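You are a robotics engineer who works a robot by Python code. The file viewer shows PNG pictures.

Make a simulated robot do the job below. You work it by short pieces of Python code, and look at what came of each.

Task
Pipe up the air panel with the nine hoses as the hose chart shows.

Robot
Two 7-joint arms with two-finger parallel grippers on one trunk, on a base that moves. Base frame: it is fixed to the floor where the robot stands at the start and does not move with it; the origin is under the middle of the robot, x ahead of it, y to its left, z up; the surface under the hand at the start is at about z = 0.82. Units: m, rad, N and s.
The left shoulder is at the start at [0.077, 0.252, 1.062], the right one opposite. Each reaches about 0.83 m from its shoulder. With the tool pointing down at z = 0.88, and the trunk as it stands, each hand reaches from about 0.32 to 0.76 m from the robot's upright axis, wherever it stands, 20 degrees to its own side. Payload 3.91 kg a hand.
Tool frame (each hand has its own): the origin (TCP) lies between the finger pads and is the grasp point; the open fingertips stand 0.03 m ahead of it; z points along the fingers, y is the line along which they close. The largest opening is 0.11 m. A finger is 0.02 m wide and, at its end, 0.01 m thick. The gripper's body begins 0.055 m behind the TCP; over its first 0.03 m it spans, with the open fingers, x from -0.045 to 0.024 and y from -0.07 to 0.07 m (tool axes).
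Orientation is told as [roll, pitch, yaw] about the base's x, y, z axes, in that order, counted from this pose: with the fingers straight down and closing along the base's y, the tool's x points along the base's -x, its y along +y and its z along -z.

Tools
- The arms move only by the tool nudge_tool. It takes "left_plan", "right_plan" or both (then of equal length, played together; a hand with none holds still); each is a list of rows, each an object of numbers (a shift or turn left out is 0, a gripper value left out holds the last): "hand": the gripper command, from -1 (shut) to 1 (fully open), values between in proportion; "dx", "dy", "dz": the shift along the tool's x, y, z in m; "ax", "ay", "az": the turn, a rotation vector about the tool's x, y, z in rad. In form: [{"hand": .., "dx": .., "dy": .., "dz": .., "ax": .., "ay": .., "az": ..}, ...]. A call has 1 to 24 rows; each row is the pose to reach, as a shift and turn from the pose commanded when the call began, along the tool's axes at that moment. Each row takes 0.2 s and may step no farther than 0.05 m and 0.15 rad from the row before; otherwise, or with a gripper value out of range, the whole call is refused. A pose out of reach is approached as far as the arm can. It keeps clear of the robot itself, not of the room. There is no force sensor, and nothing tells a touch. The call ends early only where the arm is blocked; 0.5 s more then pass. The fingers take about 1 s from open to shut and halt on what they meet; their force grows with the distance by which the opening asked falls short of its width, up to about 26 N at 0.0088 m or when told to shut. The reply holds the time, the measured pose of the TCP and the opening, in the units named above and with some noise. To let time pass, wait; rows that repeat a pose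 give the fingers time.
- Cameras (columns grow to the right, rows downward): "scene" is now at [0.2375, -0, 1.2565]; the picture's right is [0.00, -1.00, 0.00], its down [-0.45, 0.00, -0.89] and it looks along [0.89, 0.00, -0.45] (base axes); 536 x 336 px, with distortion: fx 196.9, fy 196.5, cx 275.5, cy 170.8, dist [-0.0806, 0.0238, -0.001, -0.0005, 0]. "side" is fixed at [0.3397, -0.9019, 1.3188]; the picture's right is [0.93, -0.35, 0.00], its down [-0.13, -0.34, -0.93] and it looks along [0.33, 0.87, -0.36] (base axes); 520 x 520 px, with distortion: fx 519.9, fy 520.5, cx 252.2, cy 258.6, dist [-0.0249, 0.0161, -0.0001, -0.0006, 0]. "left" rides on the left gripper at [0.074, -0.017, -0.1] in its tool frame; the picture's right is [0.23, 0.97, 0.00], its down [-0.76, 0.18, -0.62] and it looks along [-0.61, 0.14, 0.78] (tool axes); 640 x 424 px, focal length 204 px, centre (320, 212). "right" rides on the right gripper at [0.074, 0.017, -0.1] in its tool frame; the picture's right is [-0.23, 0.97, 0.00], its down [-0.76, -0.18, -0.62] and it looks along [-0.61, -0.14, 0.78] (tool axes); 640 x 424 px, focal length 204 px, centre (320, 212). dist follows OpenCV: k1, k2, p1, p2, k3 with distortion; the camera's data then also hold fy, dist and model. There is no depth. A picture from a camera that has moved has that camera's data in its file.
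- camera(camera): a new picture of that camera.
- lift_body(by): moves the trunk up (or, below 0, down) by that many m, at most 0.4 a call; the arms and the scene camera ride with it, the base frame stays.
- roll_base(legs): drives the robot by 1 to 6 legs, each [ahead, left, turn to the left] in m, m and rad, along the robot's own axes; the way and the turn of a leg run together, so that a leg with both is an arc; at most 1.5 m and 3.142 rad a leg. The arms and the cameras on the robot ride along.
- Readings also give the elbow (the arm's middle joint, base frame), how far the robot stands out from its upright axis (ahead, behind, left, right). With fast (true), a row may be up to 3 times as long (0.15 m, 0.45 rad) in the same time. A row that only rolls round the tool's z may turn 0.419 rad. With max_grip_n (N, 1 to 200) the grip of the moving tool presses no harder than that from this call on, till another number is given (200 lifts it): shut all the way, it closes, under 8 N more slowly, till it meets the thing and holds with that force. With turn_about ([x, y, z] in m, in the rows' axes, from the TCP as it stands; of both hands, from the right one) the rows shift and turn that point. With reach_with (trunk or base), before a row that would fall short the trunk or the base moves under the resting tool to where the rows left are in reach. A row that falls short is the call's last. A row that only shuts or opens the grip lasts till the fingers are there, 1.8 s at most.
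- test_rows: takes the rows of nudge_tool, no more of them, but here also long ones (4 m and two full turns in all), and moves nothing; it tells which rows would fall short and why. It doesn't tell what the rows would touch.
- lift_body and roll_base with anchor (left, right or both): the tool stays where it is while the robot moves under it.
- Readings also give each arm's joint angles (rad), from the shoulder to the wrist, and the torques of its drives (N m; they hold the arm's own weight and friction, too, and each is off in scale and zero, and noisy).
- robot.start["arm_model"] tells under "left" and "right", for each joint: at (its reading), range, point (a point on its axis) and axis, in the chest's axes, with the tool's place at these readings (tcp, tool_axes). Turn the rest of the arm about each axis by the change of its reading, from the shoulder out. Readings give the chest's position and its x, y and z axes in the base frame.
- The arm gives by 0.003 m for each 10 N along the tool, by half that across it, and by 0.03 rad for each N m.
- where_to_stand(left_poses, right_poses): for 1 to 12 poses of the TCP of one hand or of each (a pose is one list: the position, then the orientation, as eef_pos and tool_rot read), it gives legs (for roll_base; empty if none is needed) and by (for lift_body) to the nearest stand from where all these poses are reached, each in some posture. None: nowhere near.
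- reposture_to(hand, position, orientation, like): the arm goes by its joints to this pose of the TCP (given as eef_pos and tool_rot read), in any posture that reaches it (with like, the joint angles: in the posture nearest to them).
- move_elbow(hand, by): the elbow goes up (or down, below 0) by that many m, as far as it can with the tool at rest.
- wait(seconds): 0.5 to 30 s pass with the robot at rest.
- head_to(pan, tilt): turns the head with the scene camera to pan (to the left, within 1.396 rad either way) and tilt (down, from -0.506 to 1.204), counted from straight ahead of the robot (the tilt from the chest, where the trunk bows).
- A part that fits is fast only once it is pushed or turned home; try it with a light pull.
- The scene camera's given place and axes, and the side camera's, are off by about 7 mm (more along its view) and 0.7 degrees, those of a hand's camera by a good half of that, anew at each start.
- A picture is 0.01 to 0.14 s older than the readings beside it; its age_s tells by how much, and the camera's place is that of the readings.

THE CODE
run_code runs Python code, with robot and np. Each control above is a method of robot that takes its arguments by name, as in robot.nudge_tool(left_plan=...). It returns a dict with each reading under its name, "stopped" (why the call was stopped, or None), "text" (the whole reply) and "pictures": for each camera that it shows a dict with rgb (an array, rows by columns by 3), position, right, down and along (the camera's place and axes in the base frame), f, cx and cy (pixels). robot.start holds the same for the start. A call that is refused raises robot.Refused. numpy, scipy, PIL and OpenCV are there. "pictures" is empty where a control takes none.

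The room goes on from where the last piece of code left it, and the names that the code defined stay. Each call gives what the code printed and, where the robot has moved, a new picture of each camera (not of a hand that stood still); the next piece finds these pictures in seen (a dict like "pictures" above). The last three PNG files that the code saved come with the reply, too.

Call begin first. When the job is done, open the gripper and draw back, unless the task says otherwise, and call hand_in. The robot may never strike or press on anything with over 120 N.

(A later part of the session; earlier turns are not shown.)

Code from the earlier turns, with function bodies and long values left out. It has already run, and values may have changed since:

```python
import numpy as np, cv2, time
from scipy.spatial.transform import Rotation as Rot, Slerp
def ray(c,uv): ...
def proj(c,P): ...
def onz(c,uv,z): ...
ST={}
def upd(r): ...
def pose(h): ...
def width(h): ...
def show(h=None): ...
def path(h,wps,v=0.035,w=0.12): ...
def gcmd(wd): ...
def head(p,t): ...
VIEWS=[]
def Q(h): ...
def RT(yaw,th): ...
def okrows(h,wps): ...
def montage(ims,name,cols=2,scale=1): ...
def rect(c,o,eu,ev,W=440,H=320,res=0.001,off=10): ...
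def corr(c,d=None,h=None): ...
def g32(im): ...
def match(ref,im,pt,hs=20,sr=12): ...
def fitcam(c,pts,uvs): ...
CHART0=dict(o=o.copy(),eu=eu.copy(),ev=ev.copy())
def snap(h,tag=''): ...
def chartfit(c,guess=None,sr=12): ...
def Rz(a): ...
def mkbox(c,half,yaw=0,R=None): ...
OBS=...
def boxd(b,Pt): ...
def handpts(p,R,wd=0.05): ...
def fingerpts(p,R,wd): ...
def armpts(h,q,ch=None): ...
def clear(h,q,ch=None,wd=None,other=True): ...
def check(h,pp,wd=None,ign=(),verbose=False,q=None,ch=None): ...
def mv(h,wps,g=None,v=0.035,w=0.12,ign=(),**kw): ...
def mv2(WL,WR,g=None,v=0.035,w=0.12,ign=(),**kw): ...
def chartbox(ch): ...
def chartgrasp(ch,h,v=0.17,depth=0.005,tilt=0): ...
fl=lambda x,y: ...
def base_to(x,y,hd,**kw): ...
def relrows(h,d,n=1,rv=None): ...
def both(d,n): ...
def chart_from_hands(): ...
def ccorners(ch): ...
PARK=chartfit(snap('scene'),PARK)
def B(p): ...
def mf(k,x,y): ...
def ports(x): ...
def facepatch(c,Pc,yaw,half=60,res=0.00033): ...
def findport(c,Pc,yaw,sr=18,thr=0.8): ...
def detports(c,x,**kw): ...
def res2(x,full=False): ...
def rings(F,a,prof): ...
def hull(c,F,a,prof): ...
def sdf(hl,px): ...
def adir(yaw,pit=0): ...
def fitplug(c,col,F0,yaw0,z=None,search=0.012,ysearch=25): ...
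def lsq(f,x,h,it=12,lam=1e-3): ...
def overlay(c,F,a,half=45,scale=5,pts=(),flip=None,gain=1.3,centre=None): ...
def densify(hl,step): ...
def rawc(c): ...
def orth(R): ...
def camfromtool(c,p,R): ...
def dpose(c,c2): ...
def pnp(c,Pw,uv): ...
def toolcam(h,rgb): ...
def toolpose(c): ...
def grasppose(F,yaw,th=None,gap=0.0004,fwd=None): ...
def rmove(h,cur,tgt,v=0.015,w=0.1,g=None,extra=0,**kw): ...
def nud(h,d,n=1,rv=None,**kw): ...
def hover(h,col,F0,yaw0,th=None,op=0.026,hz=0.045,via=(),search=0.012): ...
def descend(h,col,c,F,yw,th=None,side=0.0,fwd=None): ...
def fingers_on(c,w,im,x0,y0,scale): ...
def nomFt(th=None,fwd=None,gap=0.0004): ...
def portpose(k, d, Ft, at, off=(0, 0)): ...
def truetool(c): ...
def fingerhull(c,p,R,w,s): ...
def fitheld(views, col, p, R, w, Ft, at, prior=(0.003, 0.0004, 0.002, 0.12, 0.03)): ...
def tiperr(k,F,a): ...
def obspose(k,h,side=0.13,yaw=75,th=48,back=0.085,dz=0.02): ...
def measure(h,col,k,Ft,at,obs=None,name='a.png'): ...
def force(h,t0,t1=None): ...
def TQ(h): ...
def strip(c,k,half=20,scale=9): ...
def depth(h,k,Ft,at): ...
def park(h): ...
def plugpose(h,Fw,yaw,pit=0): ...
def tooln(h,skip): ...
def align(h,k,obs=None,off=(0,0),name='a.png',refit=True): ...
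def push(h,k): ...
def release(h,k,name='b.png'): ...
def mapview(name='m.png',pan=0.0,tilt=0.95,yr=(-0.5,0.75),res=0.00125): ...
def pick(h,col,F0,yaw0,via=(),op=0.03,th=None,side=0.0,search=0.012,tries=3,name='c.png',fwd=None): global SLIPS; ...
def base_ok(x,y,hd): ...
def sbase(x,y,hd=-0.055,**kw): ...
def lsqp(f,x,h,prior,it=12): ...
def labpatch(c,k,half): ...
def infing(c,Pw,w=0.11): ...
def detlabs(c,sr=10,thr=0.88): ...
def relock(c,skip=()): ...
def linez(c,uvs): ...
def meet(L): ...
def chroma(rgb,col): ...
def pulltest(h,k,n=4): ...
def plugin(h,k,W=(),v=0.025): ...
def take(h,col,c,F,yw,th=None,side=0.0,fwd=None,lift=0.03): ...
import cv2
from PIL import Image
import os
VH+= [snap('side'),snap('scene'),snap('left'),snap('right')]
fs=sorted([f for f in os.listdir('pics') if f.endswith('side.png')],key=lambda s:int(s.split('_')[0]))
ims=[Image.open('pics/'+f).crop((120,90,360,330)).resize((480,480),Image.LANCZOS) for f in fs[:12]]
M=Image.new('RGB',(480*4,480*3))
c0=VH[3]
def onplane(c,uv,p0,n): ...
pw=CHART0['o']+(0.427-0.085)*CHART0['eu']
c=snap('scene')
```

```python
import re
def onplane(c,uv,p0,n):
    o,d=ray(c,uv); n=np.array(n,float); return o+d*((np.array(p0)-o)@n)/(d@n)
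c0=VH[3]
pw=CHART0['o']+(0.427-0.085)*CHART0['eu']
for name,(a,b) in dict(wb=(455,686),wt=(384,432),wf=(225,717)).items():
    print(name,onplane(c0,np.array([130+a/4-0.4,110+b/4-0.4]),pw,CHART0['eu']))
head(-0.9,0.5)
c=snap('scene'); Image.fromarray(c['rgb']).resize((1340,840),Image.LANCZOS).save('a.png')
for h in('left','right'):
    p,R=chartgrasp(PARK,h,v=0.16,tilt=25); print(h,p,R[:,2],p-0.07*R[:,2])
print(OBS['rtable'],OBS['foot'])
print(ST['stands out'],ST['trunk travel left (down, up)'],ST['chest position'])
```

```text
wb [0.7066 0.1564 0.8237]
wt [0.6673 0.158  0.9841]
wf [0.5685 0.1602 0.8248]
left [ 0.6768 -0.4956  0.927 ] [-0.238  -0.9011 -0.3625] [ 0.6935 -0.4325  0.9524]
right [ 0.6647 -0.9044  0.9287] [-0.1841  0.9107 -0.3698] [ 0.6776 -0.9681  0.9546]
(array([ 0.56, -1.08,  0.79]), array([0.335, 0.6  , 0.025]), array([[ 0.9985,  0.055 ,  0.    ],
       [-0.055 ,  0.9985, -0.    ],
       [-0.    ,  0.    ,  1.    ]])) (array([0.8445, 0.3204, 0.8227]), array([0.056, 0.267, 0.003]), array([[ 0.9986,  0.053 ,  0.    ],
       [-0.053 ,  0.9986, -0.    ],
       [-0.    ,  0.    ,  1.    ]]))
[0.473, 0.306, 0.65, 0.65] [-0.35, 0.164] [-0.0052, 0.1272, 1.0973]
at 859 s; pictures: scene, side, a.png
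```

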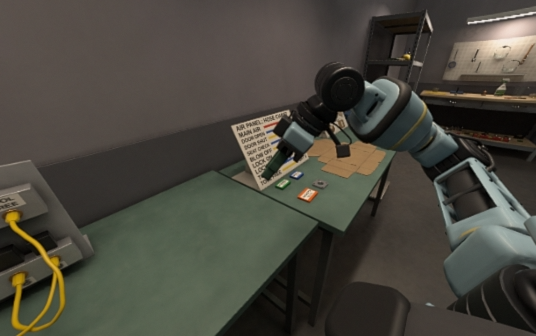

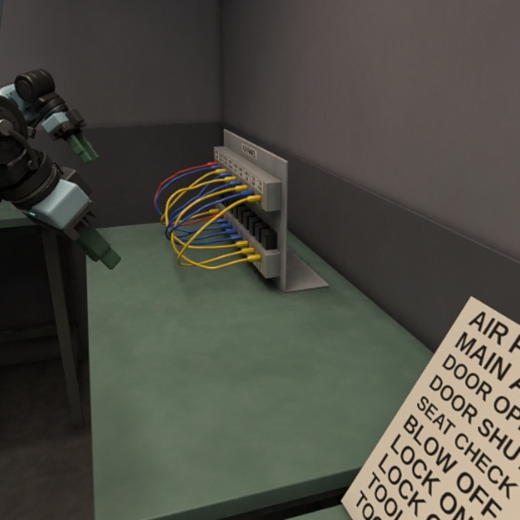

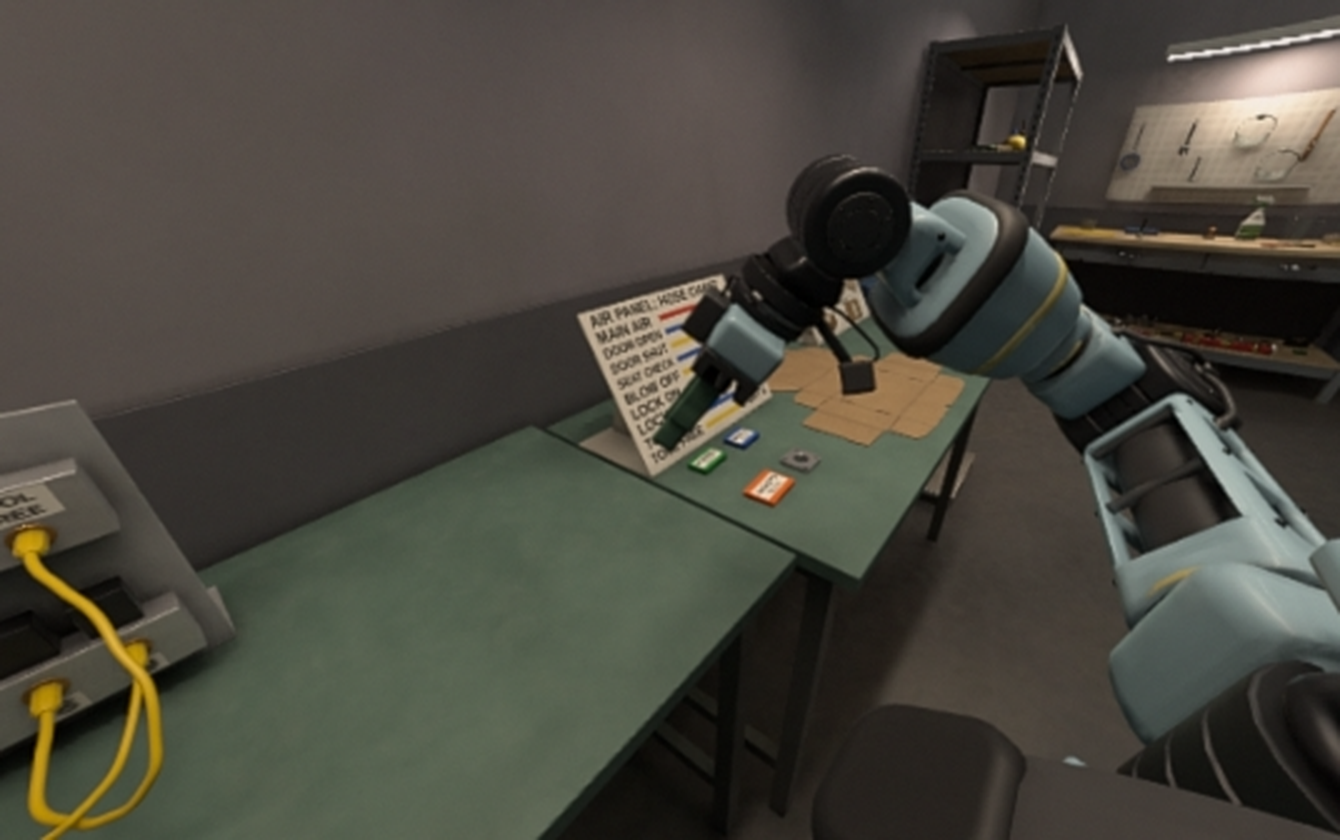

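```python
sbase(-0.06,-0.30,-0.051)
sbase(-0.06,-0.687,-0.028)
head(0,0.7)
c=snap('scene'); ch=chartfit(c,PARK); print(ch); print(ccorners(ch))
Image.fromarray(c['rgb']).resize((1340,840),Image.LANCZOS).save('a.png')
show()
```

```text
base [-0.0586, -0.3054, -0.053] None head pan, tilt: [-0.901, 0.499]
base [-0.0601, -0.6786, -0.04] None head pan, tilt: [-0.901, 0.499]
{'o': array([ 0.7552, -0.4835,  1.0667]), 'eu': array([-0.029 , -0.9996,  0.0046]), 'ev': array([-0.5014,  0.0106, -0.8651]), 'n': 90, 'rms': 0.05049701006995381, 'mid': array([ 0.6738, -0.6943,  0.9379])}
[[ 0.7544 -0.4915  1.0659]
 [ 0.7423 -0.9103  1.0678]
 [ 0.5918 -0.9072  0.8083]
 [ 0.604  -0.4883  0.8063]]
left [0.3903, -0.3386, 1.1028] [0.0, -0.607, -0.481] w 0.0277 q [1.763, 1.382, -0.574, 2.164, 1.691, -1.576, 0.344] elbow [0.1137, -0.1128, 1.0851]
right [0.3607, -1.0585, 1.0999] [0.0, -0.612, 0.448] w 0.0286 q [2.239, 1.477, -1.124, 2.155, 1.768, -1.442, 0.251] elbow [0.0407, -1.267, 1.1051]
at 869 s; pictures: scene, right, left, side, a.png
```

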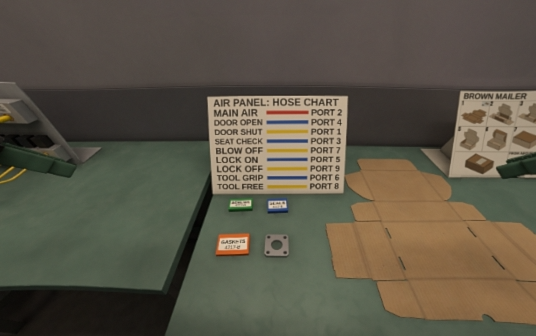

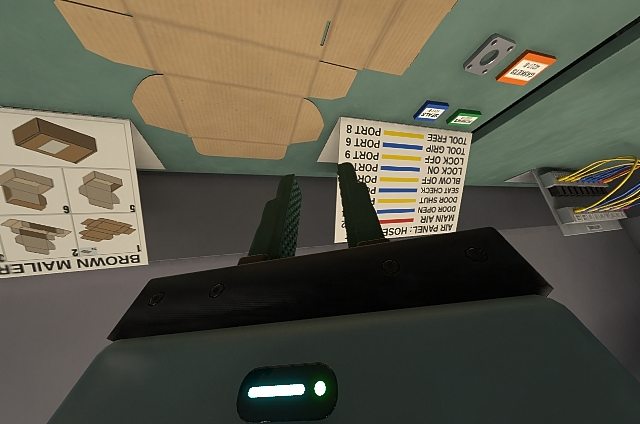

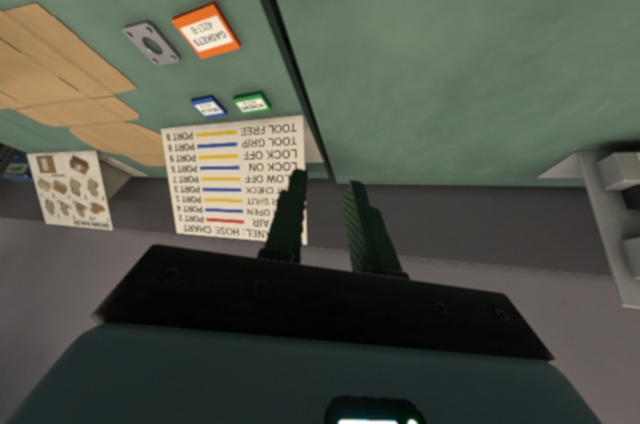

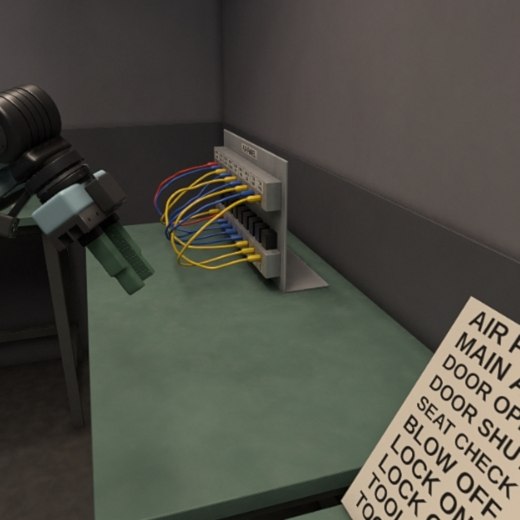

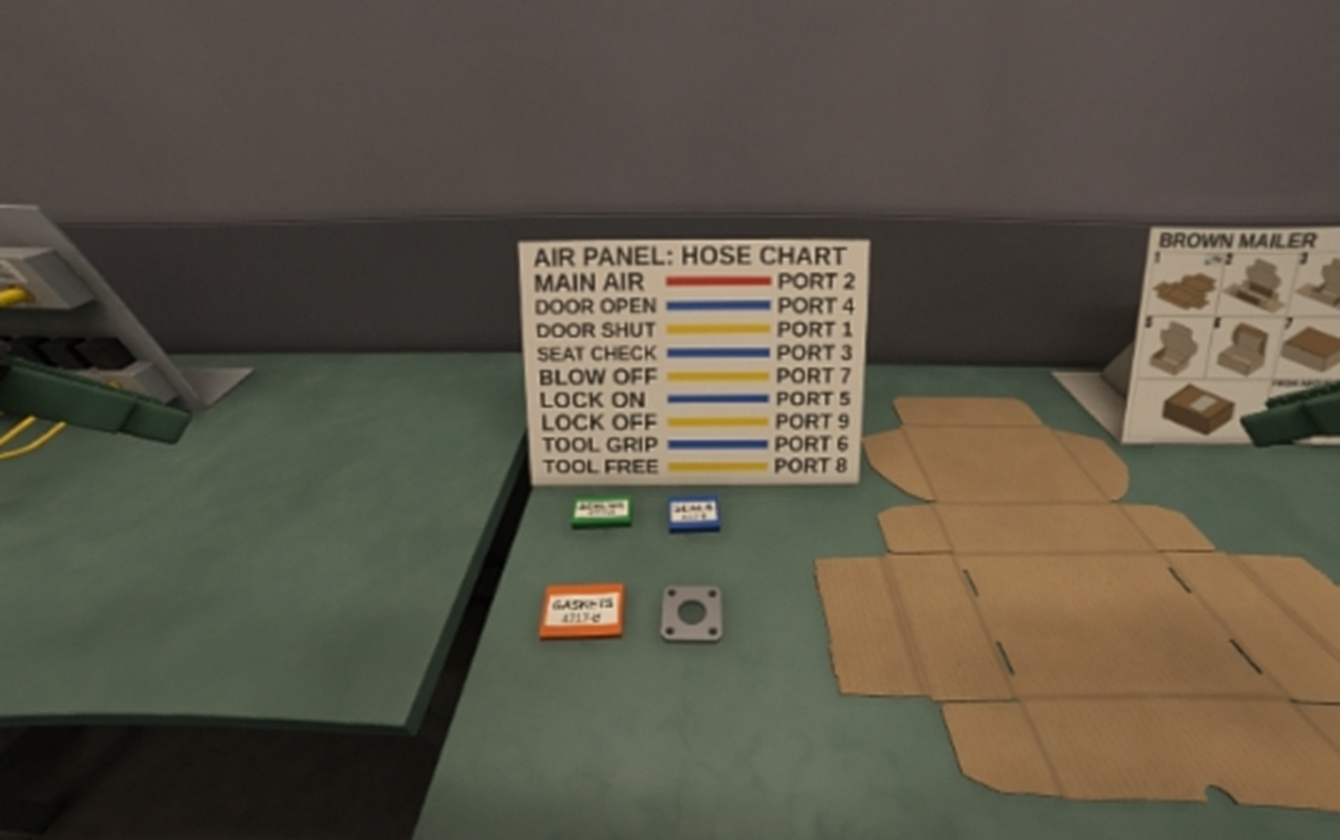

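```python
pm=onz(c,np.array([1122/2.5,442/2.5]),0.805); print('mailer card corner',pm)
OBS['mailer']=mkbox(pm+np.array([0.09,-0.21,0.13]),[0.10,0.21,0.135],R=Rz(-0.05))
sbase(0.025,-0.687,-0.035)
head(0,0.8)
c=snap('scene'); ch=chartfit(c,PARK); print(ch); PK=ch
OBS['chart']=chartbox(ch)
G={h:chartgrasp(ch,h,v=0.16,tilt=25) for h in('left','right')}
en=np.cross(ch['eu'],ch['ev']); print(en)
WP={}
for h,s in(('left',1),('right',-1)):
    p,R=G[h]; p=p+0.0007*en; G[h]=(p,R)
    pre=p-0.075*R[:,2]
    WP[h]=[(pre+np.array([-0.10,s*0.03,0.07]),R),(pre,R)]
    print(h,pose(h)[1].round(2),R.round(2), Rot.from_matrix(pose(h)[1].T@R).magnitude())
    print(check(h,path(h,WP[h]+[G[h]],0.03,0.2),wd=0.045,ign=('fing-chart',),verbose=True), okrows(h,WP[h]+[G[h]]))
```

```text
mailer card corner [ 0.652  -1.3261  0.805 ]
base [0.0232, -0.6884, -0.037] None head pan, tilt: [0.0, 0.698]
{'o': array([ 0.7555, -0.4843,  1.0668]), 'eu': array([-0.0307, -0.9995,  0.0043]), 'ev': array([-0.4987,  0.0116, -0.8667]), 'n': 90, 'rms': 0.047786076190789346, 'mid': array([ 0.6742, -0.6949,  0.9377])}
[ 0.8662 -0.0287 -0.4988]
left [[-0.73  0.46  0.51]
 [ 0.38  0.89 -0.26]
 [-0.57  0.   -0.82]] [[-0.44  0.87 -0.24]
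 [ 0.43 -0.03 -0.9 ]
 [-0.79 -0.5  -0.36]] 1.2016536232329147
left ik False margin 0.0 [ 1.73  0.34 -0.47  0.53  1.78 -1.88 -1.03] {'hand-table': 0.055, 'hand-chart': 0.023, 'fing-chart': 0.012}
left hand would fall short: row 2, 3 (row 2: joint 6 at its end (1 is at the shoulder); short by 0.027 m and 0.0 rad; another posture of the arm reaches the last pose; with reach_with the robot looks for a place from which the rows are in reach)
True False
right [[-0.74 -0.44  0.52]
 [-0.36  0.9   0.25]
 [-0.58 -0.   -0.82]] [[-0.46 -0.87 -0.18]
 [-0.41  0.03  0.91]
 [-0.78  0.5  -0.37]] 1.1711992648473208
right ik False margin 0.05 [ 1.82  0.39 -0.95  0.53  2.19 -1.74 -1.06] {'hand-chart': 0.023, 'fing-chart': 0.012}
right hand would fall short: row 2, 3 (row 2: the arm is stretched; short by 0.027 m and 0.0 rad; another posture of the arm reaches the last pose; with reach_with the robot looks for a place from which the rows are in reach)
True False
at 871 s; pictures: scene, right, left, side
```

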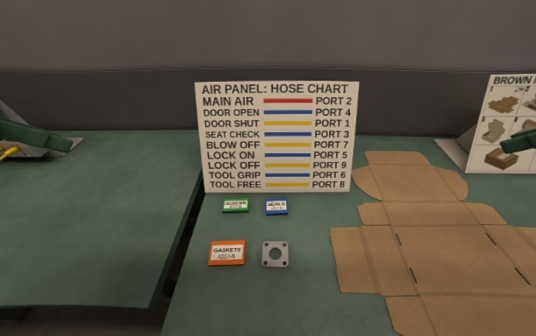

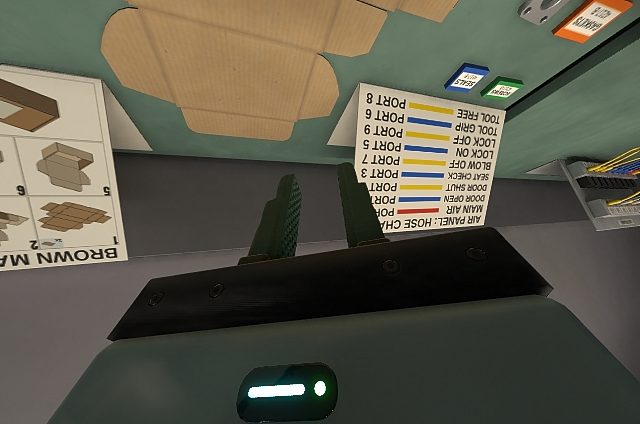

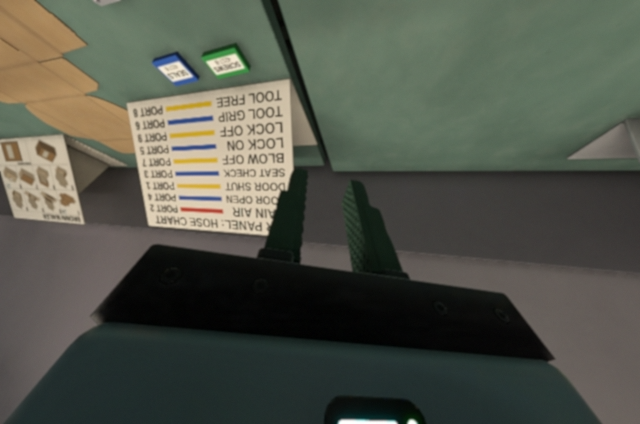

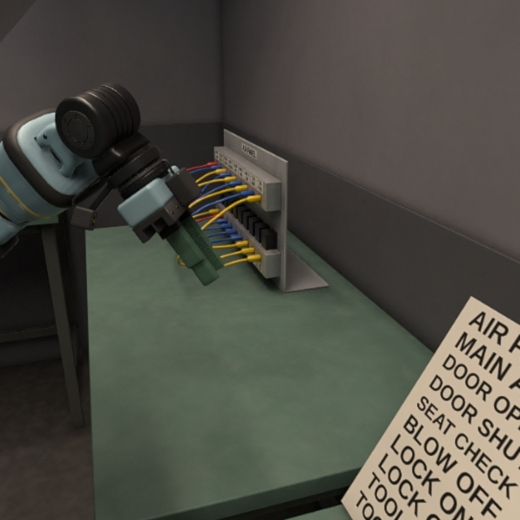

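```python
for v in VIEWS:
    if v.get('base') and v['base'][1]<-0.6:
        print(v['h'],v['base'],np.round(v['position'],3),np.round(v.get('tp',0),3),np.round(v.get('q',0),2), np.round(v['tR'][:,2],2) if 'tR' in v else '')
def p6(p,R):
    return [float(x) for x in p]+[float(x) for x in rpy(R)]
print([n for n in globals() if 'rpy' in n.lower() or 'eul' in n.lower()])
print(ST['chest position'],ST['chest axes'])
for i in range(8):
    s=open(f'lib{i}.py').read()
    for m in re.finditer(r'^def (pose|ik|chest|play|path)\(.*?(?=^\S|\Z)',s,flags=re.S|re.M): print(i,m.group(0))
```

```text
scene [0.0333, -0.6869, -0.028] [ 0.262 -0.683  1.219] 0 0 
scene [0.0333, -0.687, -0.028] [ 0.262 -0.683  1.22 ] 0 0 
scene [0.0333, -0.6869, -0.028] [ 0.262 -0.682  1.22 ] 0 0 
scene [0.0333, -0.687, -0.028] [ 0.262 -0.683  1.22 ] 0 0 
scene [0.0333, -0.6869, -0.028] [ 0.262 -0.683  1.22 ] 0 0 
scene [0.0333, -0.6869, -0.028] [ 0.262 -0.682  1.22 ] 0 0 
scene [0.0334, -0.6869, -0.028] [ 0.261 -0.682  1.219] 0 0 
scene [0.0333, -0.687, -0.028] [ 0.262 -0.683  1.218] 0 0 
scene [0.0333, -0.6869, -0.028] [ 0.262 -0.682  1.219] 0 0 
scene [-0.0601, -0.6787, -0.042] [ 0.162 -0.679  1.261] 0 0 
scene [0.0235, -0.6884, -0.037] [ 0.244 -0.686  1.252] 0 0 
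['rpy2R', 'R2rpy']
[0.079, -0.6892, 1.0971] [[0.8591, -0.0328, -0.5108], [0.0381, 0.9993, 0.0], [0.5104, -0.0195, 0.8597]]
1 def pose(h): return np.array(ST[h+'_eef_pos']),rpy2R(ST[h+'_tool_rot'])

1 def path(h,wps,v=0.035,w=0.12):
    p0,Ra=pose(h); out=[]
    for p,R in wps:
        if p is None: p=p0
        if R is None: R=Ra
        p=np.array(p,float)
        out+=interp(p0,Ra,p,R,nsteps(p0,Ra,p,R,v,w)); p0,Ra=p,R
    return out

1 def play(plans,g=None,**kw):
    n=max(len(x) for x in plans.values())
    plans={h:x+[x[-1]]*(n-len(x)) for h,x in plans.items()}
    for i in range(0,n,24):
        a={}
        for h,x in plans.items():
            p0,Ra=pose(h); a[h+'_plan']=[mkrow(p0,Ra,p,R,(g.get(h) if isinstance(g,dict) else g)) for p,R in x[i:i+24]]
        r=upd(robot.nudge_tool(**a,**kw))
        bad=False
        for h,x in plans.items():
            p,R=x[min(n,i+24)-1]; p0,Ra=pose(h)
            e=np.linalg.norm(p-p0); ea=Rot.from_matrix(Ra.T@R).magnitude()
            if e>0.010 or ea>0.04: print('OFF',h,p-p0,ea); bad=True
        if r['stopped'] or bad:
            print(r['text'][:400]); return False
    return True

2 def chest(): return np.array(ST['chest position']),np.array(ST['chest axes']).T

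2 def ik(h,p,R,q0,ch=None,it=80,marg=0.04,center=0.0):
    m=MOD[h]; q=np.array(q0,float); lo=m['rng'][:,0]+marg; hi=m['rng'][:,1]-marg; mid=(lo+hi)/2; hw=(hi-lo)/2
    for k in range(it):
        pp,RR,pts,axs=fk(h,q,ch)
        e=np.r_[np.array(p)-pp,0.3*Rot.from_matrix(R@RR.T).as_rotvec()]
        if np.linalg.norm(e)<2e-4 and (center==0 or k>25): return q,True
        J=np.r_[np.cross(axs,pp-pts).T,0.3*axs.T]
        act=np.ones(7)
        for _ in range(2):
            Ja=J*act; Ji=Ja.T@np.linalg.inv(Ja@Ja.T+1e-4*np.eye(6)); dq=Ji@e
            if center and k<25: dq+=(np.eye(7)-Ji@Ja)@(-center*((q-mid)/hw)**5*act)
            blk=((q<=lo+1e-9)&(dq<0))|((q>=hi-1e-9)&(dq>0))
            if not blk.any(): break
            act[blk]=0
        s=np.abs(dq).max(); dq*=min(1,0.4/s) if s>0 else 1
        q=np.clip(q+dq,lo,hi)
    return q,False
at 871 s; pictures: none, as the robot has not moved
```

```python
r=upd(robot.lift_body(by=-0.04)); print(r['stopped'],ST['chest position'],ST['trunk travel left (down, up)'])
for h,s in(('left',1),('right',-1)):
    p,R=G[h]
    pre=p-0.06*R[:,2]
    WP[h]=[(pre+np.array([-0.10,s*0.02,0.06]),R),(pre,R)]
    print(check(h,path(h,WP[h]+[G[h]],0.03,0.2),wd=0.045,ign=('fing-chart',),verbose=True), okrows(h,WP[h]+[G[h],(p+np.array([-0.0,0,0.06]),R)]))
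show()
```

```text
None [0.0845, -0.6893, 1.0567] [-0.31, 0.204]
left ik False margin 0.0 [ 2.05  0.23 -0.5   0.03  1.67 -1.97 -1.24] {'arm-table': 0.057, 'hand-table': 0.053, 'hand-chart': 0.028, 'fing-chart': 0.009}
left hand would fall short: row 2 (row 2: joint 6 at its end (1 is at the shoulder); short by 0.007 m and 0.0 rad; another posture of the arm reaches the last pose; with reach_with the robot looks for a place from which the rows are in reach)
True False
right ik False margin 0.0 [ 2.06  0.19 -0.72  0.03  1.87 -1.94 -1.22] {'hand-chart': 0.027, 'fing-chart': 0.009}
right hand would fall short: row 2 (row 2: joint 6 at its end (1 is at the shoulder); short by 0.008 m and 0.0 rad; another posture of the arm reaches the last pose; with reach_with the robot looks for a place from which the rows are in reach)
True False
left [0.4763, -0.3471, 1.062] [-0.002, -0.608, -0.479] w 0.0277 q [1.58, 1.297, -0.278, 2.182, 1.655, -1.691, 0.361] elbow [0.2244, -0.1242, 1.0217]
right [0.447, -1.0665, 1.0593] [0.0, -0.613, 0.451] w 0.0286 q [1.655, 1.414, -0.428, 2.173, 1.726, -1.553, 0.276] elbow [0.1483, -1.2703, 1.0414]
at 872 s; pictures: scene, right, left, side
```

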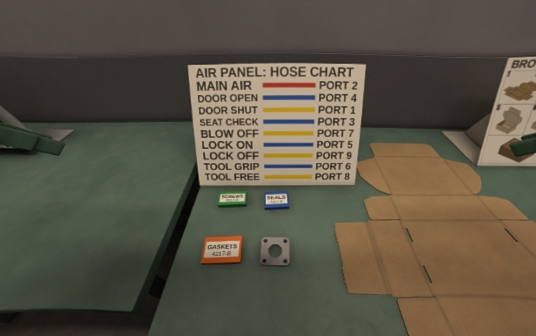

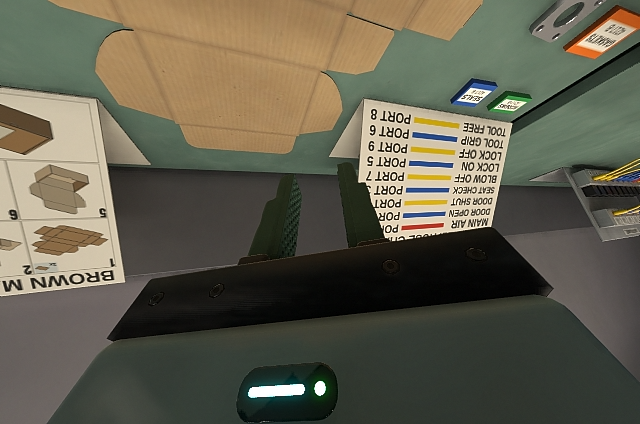

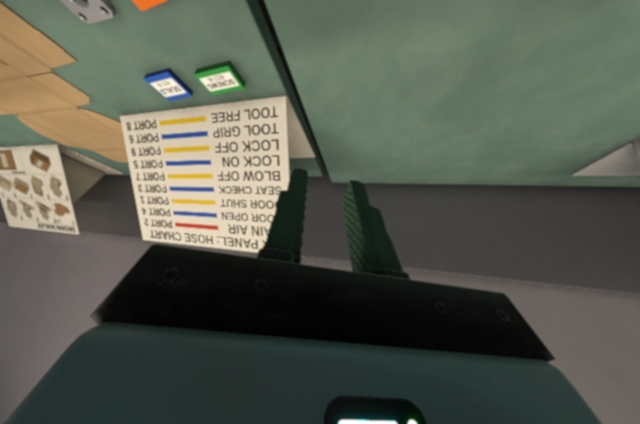

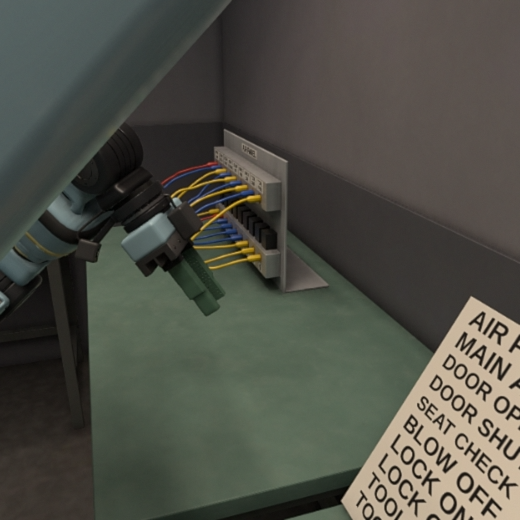

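```python
for tilt in (5,10,15,20):
  for v in (0.16,0.18):
    print('tilt',tilt,'v',v)
    for h,s in(('left',1),('right',-1)):
        p,R=chartgrasp(PK,h,v=v,tilt=tilt); p=p+0.0007*en
        pre=p-0.055*R[:,2]
        W=[(pre+np.array([-0.10,s*0.02,0.06]),R),(pre,R),(p,R),(p+np.array([0,0,0.06]),R)]
        a=check(h,path(h,W,0.03,0.2),wd=0.045,ign=('fing-chart',),verbose=True); b=okrows(h,W); print('   ',a,b)
```

```text
tilt 5 v 0.16
left ik True margin 0.25 [ 1.64  0.47 -0.38  0.95  2.11 -1.62 -0.71] {'arm-table': 0.001, 'hand-table': 0.018, 'hand-chart': 0.043, 'fing-chart': 0.001}
TOO NEAR left {'arm-table': 0.001}
    False True
right ik True margin 0.33 [ 1.69  0.5  -0.59  0.95  2.26 -1.52 -0.75] {'arm-rtable': 0.031, 'hand-rtable': 0.026, 'hand-chart': 0.043, 'fing-chart': 0.001}
    True True
tilt 5 v 0.18
left ik True margin 0.27 [ 1.57  0.49 -0.38  1.02  2.13 -1.6  -0.71] {'arm-table': -0.006, 'hand-table': 0.001, 'hand-chart': 0.043, 'fing-chart': 0.001}
TOO NEAR left {'arm-table': -0.006, 'hand-table': 0.001}
    False True
right ik True margin 0.36 [ 1.64  0.54 -0.61  1.02  2.28 -1.49 -0.76] {'arm-rtable': 0.025, 'hand-rtable': 0.009, 'hand-chart': 0.043, 'fing-chart': 0.001}
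TOO NEAR right {'arm-rtable': 0.025}
    False True
tilt 10 v 0.16
left ik True margin 0.18 [ 1.69  0.46 -0.42  0.9   2.07 -1.69 -0.72] {'arm-table': 0.013, 'hand-table': 0.027, 'hand-chart': 0.039, 'fing-chart': 0.001}
TOO NEAR left {'arm-table': 0.013}
    False True
right ik True margin 0.26 [ 1.75  0.48 -0.6   0.9   2.2  -1.6  -0.75] {'arm-rtable': 0.042, 'hand-rtable': 0.035, 'hand-chart': 0.039, 'fing-chart': 0.001}
    True True
tilt 10 v 0.18
left ik True margin 0.21 [ 1.63  0.48 -0.41  0.97  2.08 -1.66 -0.72] {'arm-table': 0.005, 'hand-table': 0.01, 'hand-chart': 0.039, 'fing-chart': 0.001}
TOO NEAR left {'arm-table': 0.005}
    False True
right ik True margin 0.29 [ 1.69  0.51 -0.61  0.97  2.22 -1.57 -0.75] {'arm-rtable': 0.034, 'hand-rtable': 0.017, 'hand-chart': 0.039, 'fing-chart': 0.001}
    True True
tilt 15 v 0.16
left ik True margin 0.12 [ 1.75  0.45 -0.45  0.84  2.02 -1.76 -0.73] {'arm-table': 0.027, 'hand-table': 0.036, 'hand-chart': 0.034, 'fing-chart': 0.001}
    True True
right ik True margin 0.19 [ 1.8   0.46 -0.62  0.83  2.14 -1.68 -0.75] {'arm-rtable': 0.052, 'hand-rtable': 0.044, 'hand-chart': 0.034, 'fing-chart': 0.001}
    True True
tilt 15 v 0.18
left ik True margin 0.15 [ 1.68  0.47 -0.45  0.92  2.04 -1.73 -0.73] {'arm-table': 0.016, 'hand-table': 0.019, 'hand-chart': 0.034, 'fing-chart': 0.001}
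TOO NEAR left {'arm-table': 0.016}
    False True
right ik True margin 0.23 [ 1.74  0.49 -0.63  0.92  2.16 -1.65 -0.75] {'arm-rtable': 0.045, 'hand-rtable': 0.026, 'hand-chart': 0.034, 'fing-chart': 0.001}
    True True
tilt 20 v 0.16
left ik True margin 0.06 [ 1.81  0.43 -0.49  0.77  1.97 -1.82 -0.75] {'arm-table': 0.041, 'hand-table': 0.045, 'hand-chart': 0.029, 'fing-chart': 0.001}
    True True
right ik True margin 0.11 [ 1.85  0.43 -0.64  0.77  2.08 -1.75 -0.77] {'hand-rtable': 0.053, 'hand-chart': 0.029, 'fing-chart': 0.001}
    True True
tilt 20 v 0.18
left ik True margin 0.1 [ 1.74  0.46 -0.48  0.86  1.99 -1.79 -0.74] {'arm-table': 0.029, 'hand-table': 0.028, 'hand-chart': 0.029, 'fing-chart': 0.001}
    True True
right ik True margin 0.16 [ 1.79  0.47 -0.65  0.86  2.1  -1.72 -0.76] {'arm-rtable': 0.055, 'hand-rtable': 0.036, 'hand-chart': 0.029, 'fing-chart': 0.001}
    True True
at 872 s; pictures: scene, side
```

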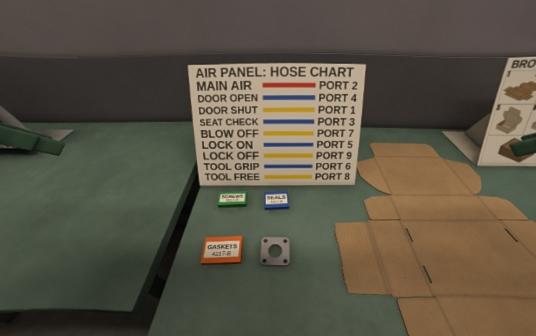

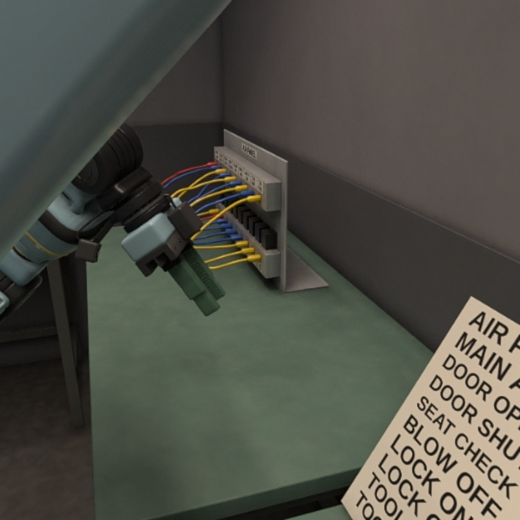

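```python
for h,s in(('left',1),('right',-1)):
    p,R=chartgrasp(PK,h,v=0.16,tilt=20); p=p+0.0007*en; G[h]=(p,R)
    pre=p-0.055*R[:,2]
    WP[h]=[(pre+np.array([-0.10,s*0.02,0.06]),R),(pre,R)]
mv2(WP['left'][:1],WP['right'][:1],g=gcmd(0.045),v=0.025,w=0.1)
show()
for h in('left','right'): print(check(h,path(h,WP[h][1:]+[G[h]],0.03,0.2),wd=0.045,ign=('fing-chart',),verbose=True), okrows(h,WP[h][1:]+[G[h]]))
```

```text
left [0.5875, -0.4239, 1.0032] [-1.044, -0.955, -0.656] w 0.0447 q [1.543, 0.695, -0.319, 1.281, 2.152, -1.819, -0.527] elbow [0.3505, -0.2415, 0.9217]
right [0.5755, -0.9747, 1.0044] [1.03, -0.951, 0.604] w 0.0453 q [1.616, 0.73, -0.489, 1.264, 2.227, -1.74, -0.574] elbow [0.3186, -1.159, 0.9375]
left ik True margin 0.05 [ 1.73  0.41 -0.48  0.73  1.93 -1.81 -0.87] {'arm-table': 0.044, 'hand-table': 0.045, 'hand-chart': 0.029, 'fing-chart': 0.019}
True True
right ik True margin 0.11 [ 1.76  0.41 -0.63  0.73  2.03 -1.74 -0.88] {'hand-rtable': 0.053, 'hand-chart': 0.029, 'fing-chart': 0.02}
True True
at 876 s; pictures: scene, right, left, side
```

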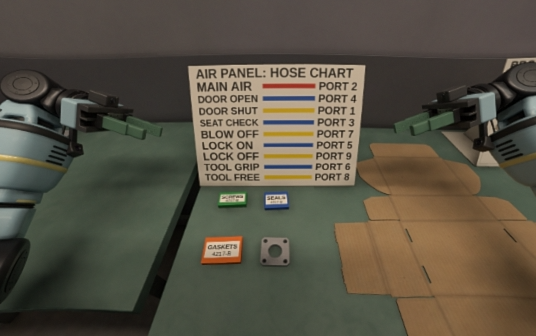

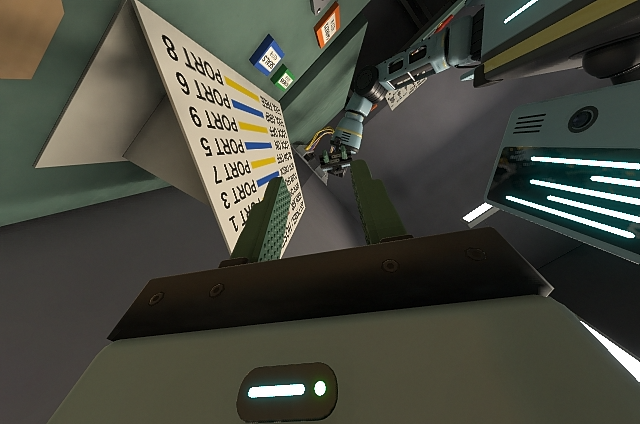

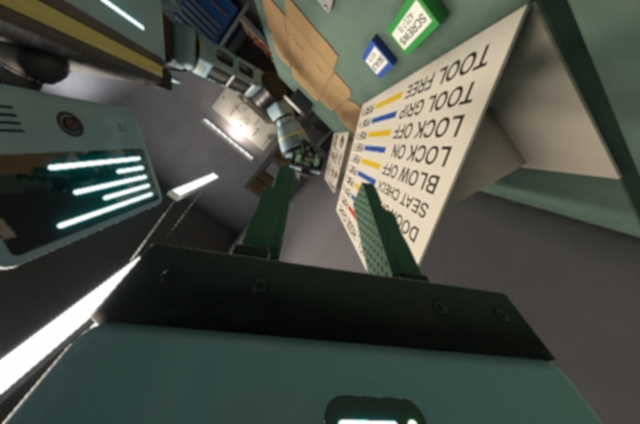

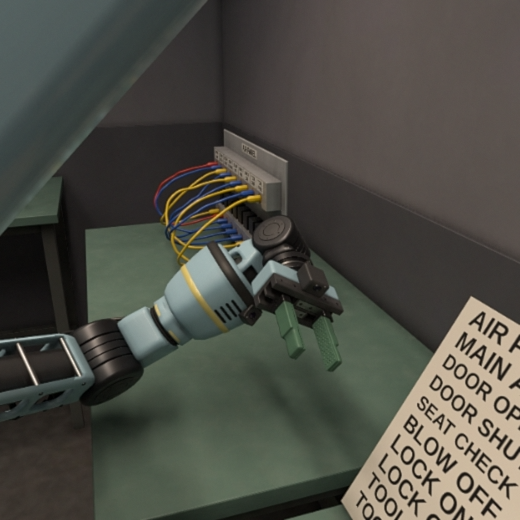

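```python
mv2(WP['left'][1:],WP['right'][1:],v=0.02,w=0.1)
show()
ims=[]
for h in('left','right'):
    c=snap(h); im=c['rgb'].copy(); cc=ccorners(PK)
    for a,b in((0,3),(1,2)):
        for t in np.linspace(0,1,30):
            u=np.ravel(proj(c,cc[a]*(1-t)+cc[b]*t))
            if np.all(np.abs(u)<2000): cv2.circle(im,(int(round(u[0])),int(round(u[1]))),1,(255,0,255),-1)
    ims.append(im)
Image.fromarray(np.hstack(ims)).save('a.png')
```

```text
left [0.6879, -0.443, 0.943] [-1.037, -0.953, -0.657] w 0.0447 q [1.881, 0.415, -0.494, 0.429, 1.88, -1.944, -1.016] elbow [0.4237, -0.3268, 0.9889]
right [0.6676, -0.9584, 0.947] [1.032, -0.951, 0.604] w 0.0453 q [1.878, 0.421, -0.616, 0.497, 2.004, -1.89, -0.984] elbow [0.3946, -1.0731, 0.9872]
at 877 s; pictures: scene, right, left, side, a.png
```

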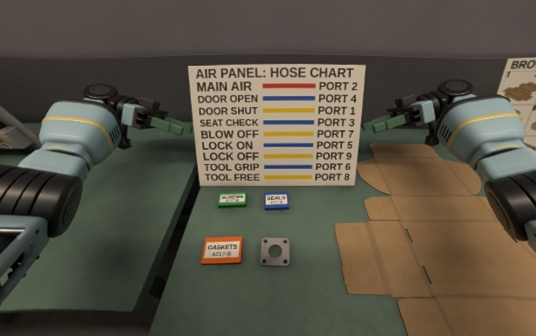

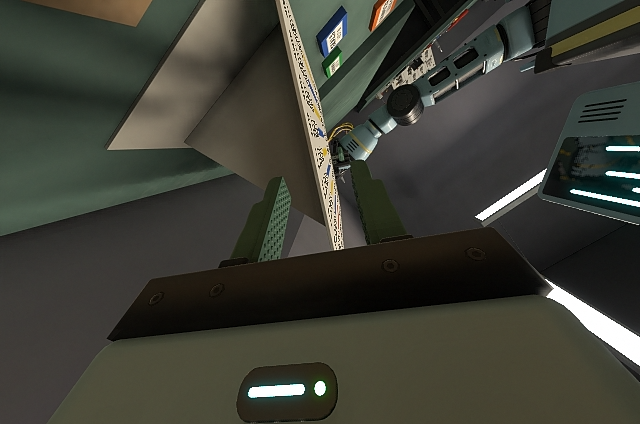

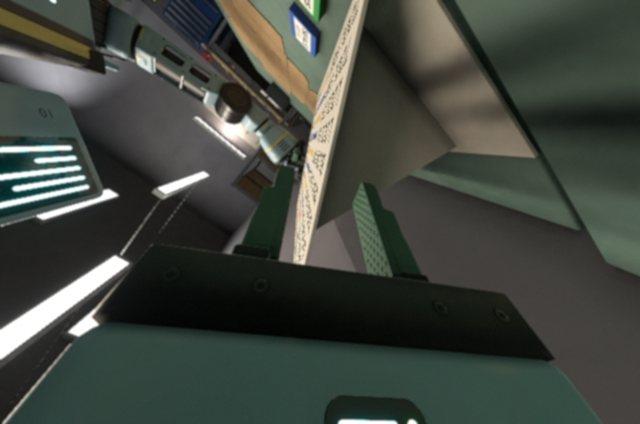

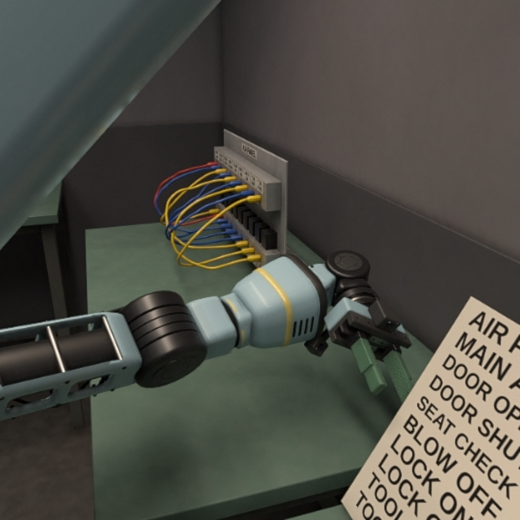

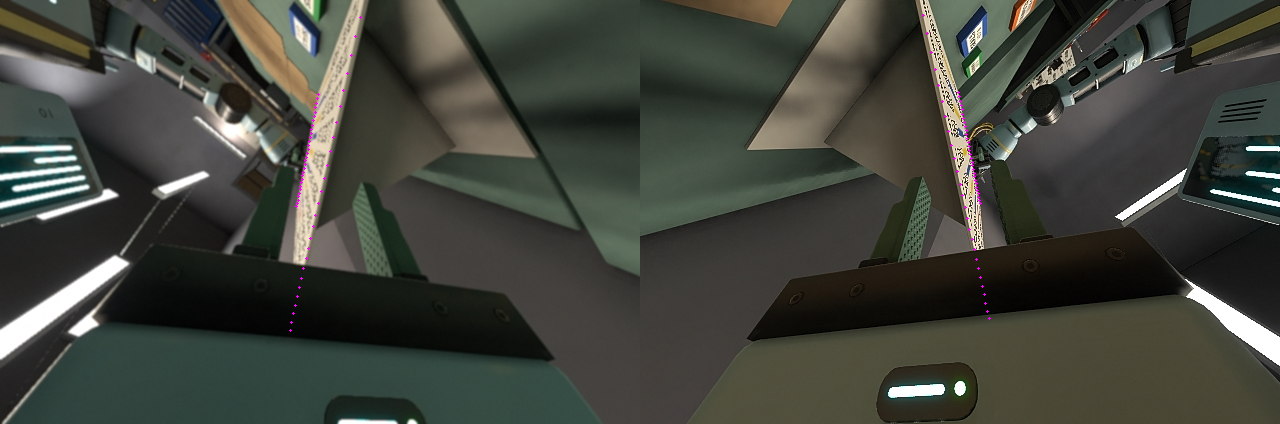

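```python
mv2([G['left']],[G['right']],v=0.015,w=0.1,ign=('fing-chart',))
mv2([G['left']],[G['right']],v=0.015,w=0.1,ign=('fing-chart',))
upd(robot.nudge_tool(left_plan=[{'hand':gcmd(0.012)}],right_plan=[{'hand':gcmd(0.012)}],max_grip_n=200))
T0={h:TQ(h) for h in('left','right')}
upd(robot.nudge_tool(left_plan=[{'hand':-1}],right_plan=[{'hand':-1}]))
upd(robot.wait(seconds=0.6))
print(width('left'),width('right'))
del OBS['chart']
both(np.array([0,0,0.012]),3)
ch=chartfit(snap('scene'),chart_from_hands()); print(ccorners(ch),width('left'),width('right'))
if min(width('left'),width('right'))>0.0015:
    both(np.array([-0.005,0,0.048]),5)
    ch=chartfit(snap('scene'),chart_from_hands()); print(ccorners(ch)); print(ccorners(chart_from_hands()))
show()
```

```text
0.0027 0.0028
[[ 0.754  -0.4918  1.0779]
 [ 0.7408 -0.9106  1.0818]
 [ 0.591  -0.9083  0.8218]
 [ 0.6042 -0.4895  0.8179]] 0.0027 0.0028
[[ 0.7493 -0.4932  1.1257]
 [ 0.7346 -0.9119  1.1256]
 [ 0.5842 -0.9066  0.8661]
 [ 0.5989 -0.4879  0.8662]]
[[ 0.7491 -0.4911  1.1244]
 [ 0.7364 -0.9099  1.1303]
 [ 0.5863 -0.9089  0.8705]
 [ 0.5991 -0.4902  0.8647]]
left [0.6709, -0.4965, 0.986] [-1.041, -0.948, -0.665] w 0.0027 q [1.78, 0.424, -0.445, 0.813, 1.95, -1.834, -0.728] elbow [0.4149, -0.3261, 0.9622]
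right [0.6585, -0.9036, 0.9917] [1.026, -0.95, 0.605] w 0.0027 q [1.812, 0.443, -0.595, 0.848, 2.059, -1.745, -0.723] elbow [0.3869, -1.0833, 0.9698]
at 885 s; pictures: scene, right, left, side
```

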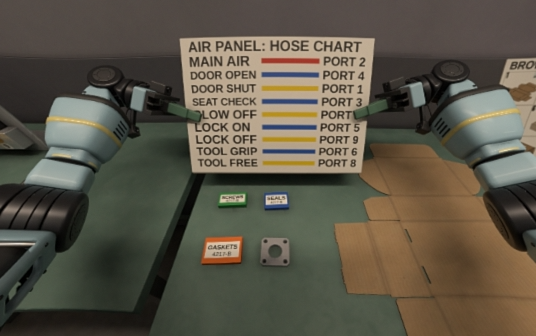

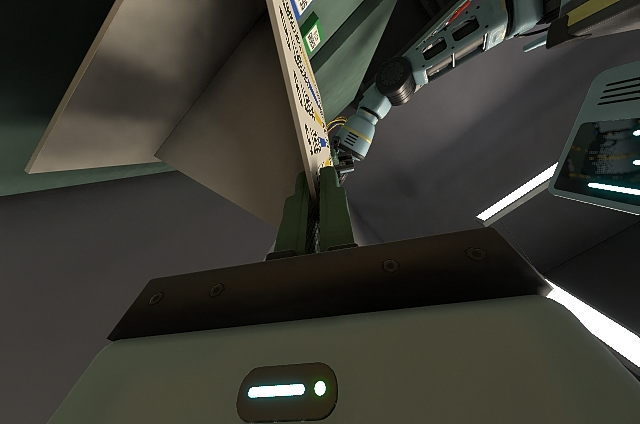

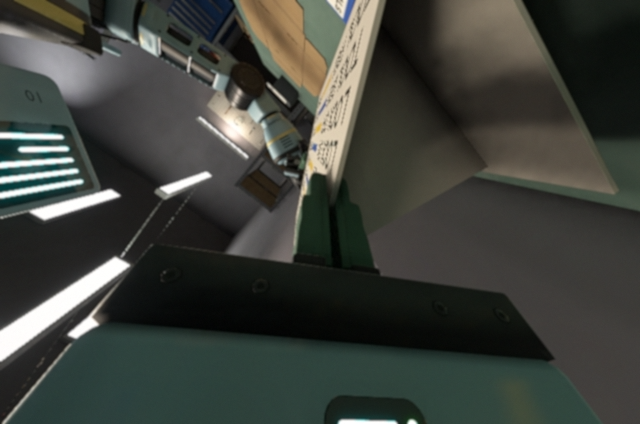

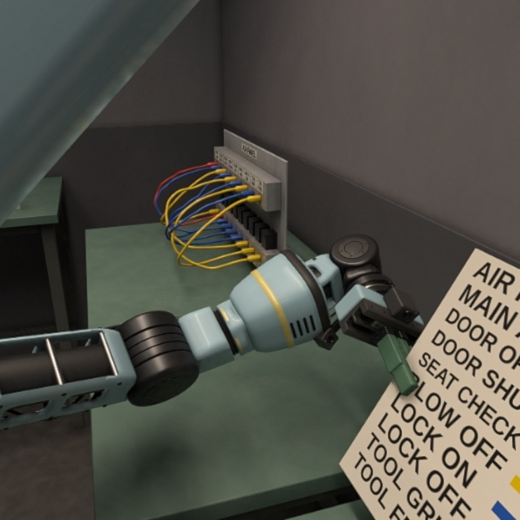

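```python
ims=[]
for pan,t in((1.39,0.7),(-1.39,0.7)):
    head(pan,t); ims.append(snap('scene')['rgb'])
head(0,0.8)
Image.fromarray(np.hstack(ims)).resize((1072*3//2,336*3//2),Image.LANCZOS).save('a.png')
print(OBS['ltable'],OBS['lthings'],OBS['table'],ST['stands out'])
print(width('left'),width('right'))
```

```text
(array([-0.3 ,  1.12,  0.82]), array([0.62, 0.31, 0.02]), array([[ 0.9985,  0.055 ,  0.    ],
       [-0.055 ,  0.9985, -0.    ],
       [-0.    ,  0.    ,  1.    ]])) (array([-0.2 ,  1.14,  0.9 ]), array([0.425, 0.27 , 0.09 ]), array([[1., 0., 0.],
       [0., 1., 0.],
       [0., 0., 1.]])) (array([0.65, 0.11, 0.8 ]), array([0.305, 0.58 , 0.02 ]), array([[ 0.9985,  0.055 ,  0.    ],
       [-0.055 ,  0.9985, -0.    ],
       [-0.    ,  0.    ,  1.    ]])) [0.729, 0.314, 0.459, 0.455]
0.0027 0.0028
at 891 s; pictures: scene, side, a.png
```

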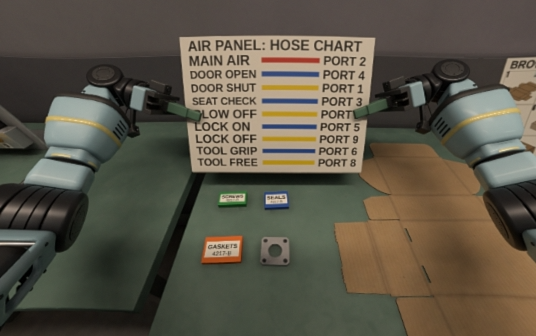

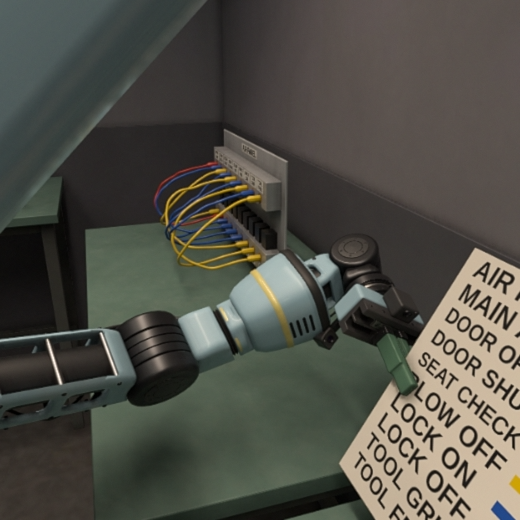

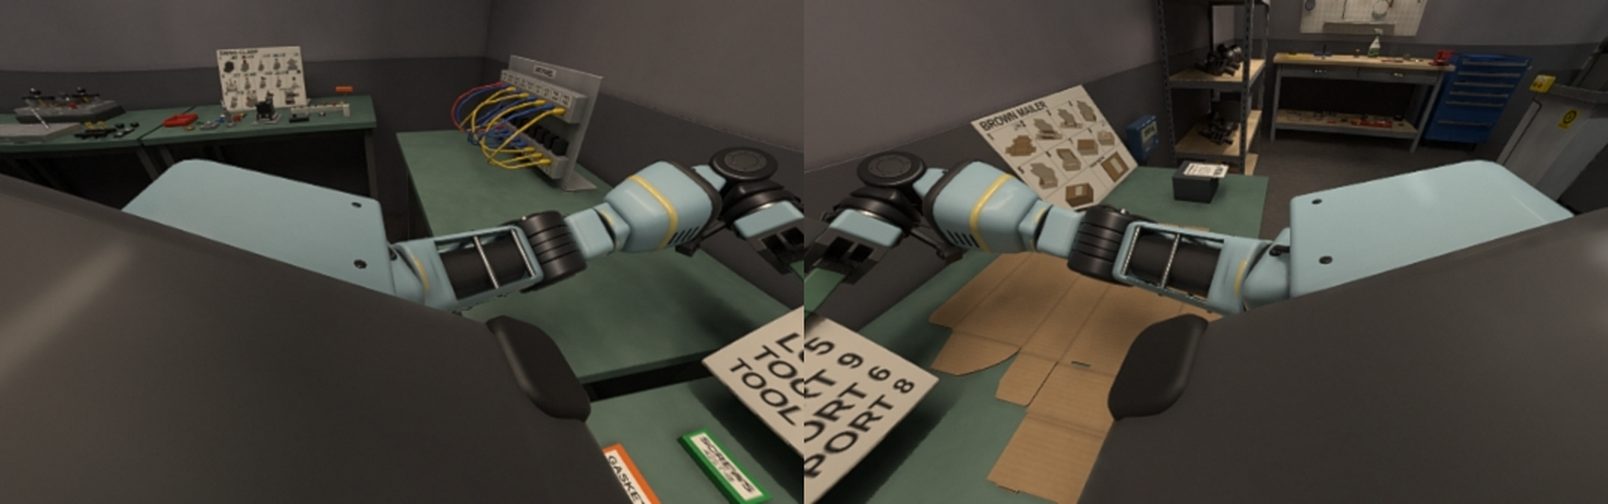

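```python
OBS['loops']=mkbox(np.array([0.65,0.34,0.95]),[0.11,0.30,0.10],R=Rz(-0.053))
sbase(-0.255,-0.68,-0.035)
print(width('left'),width('right'))
sbase(-0.255,-0.30,-0.032)
ch=chartfit(snap('scene'),chart_from_hands()); print(ccorners(ch)); show()
```

```text
base [-0.2491, -0.6783, -0.038] None head pan, tilt: [0.0, 0.801]
0.0027 0.0028
base [-0.2571, -0.3133, -0.035] None head pan, tilt: [0.0, 0.801]
[[ 0.4675 -0.1215  1.1262]
 [ 0.4537 -0.5402  1.125 ]
 [ 0.3042 -0.5346  0.865 ]
 [ 0.3179 -0.1158  0.8662]]
left [0.3908, -0.1243, 0.9873] [-1.039, -0.953, -0.665] w 0.0027 q [1.773, 0.429, -0.442, 0.829, 1.95, -1.829, -0.723] elbow [0.1333, 0.0481, 0.9603]
right [0.3775, -0.5309, 0.9911] [1.027, -0.948, 0.602] w 0.0028 q [1.812, 0.443, -0.595, 0.846, 2.058, -1.745, -0.723] elbow [0.1103, -0.7064, 0.9694]
at 898 s; pictures: scene, right, left, side
```

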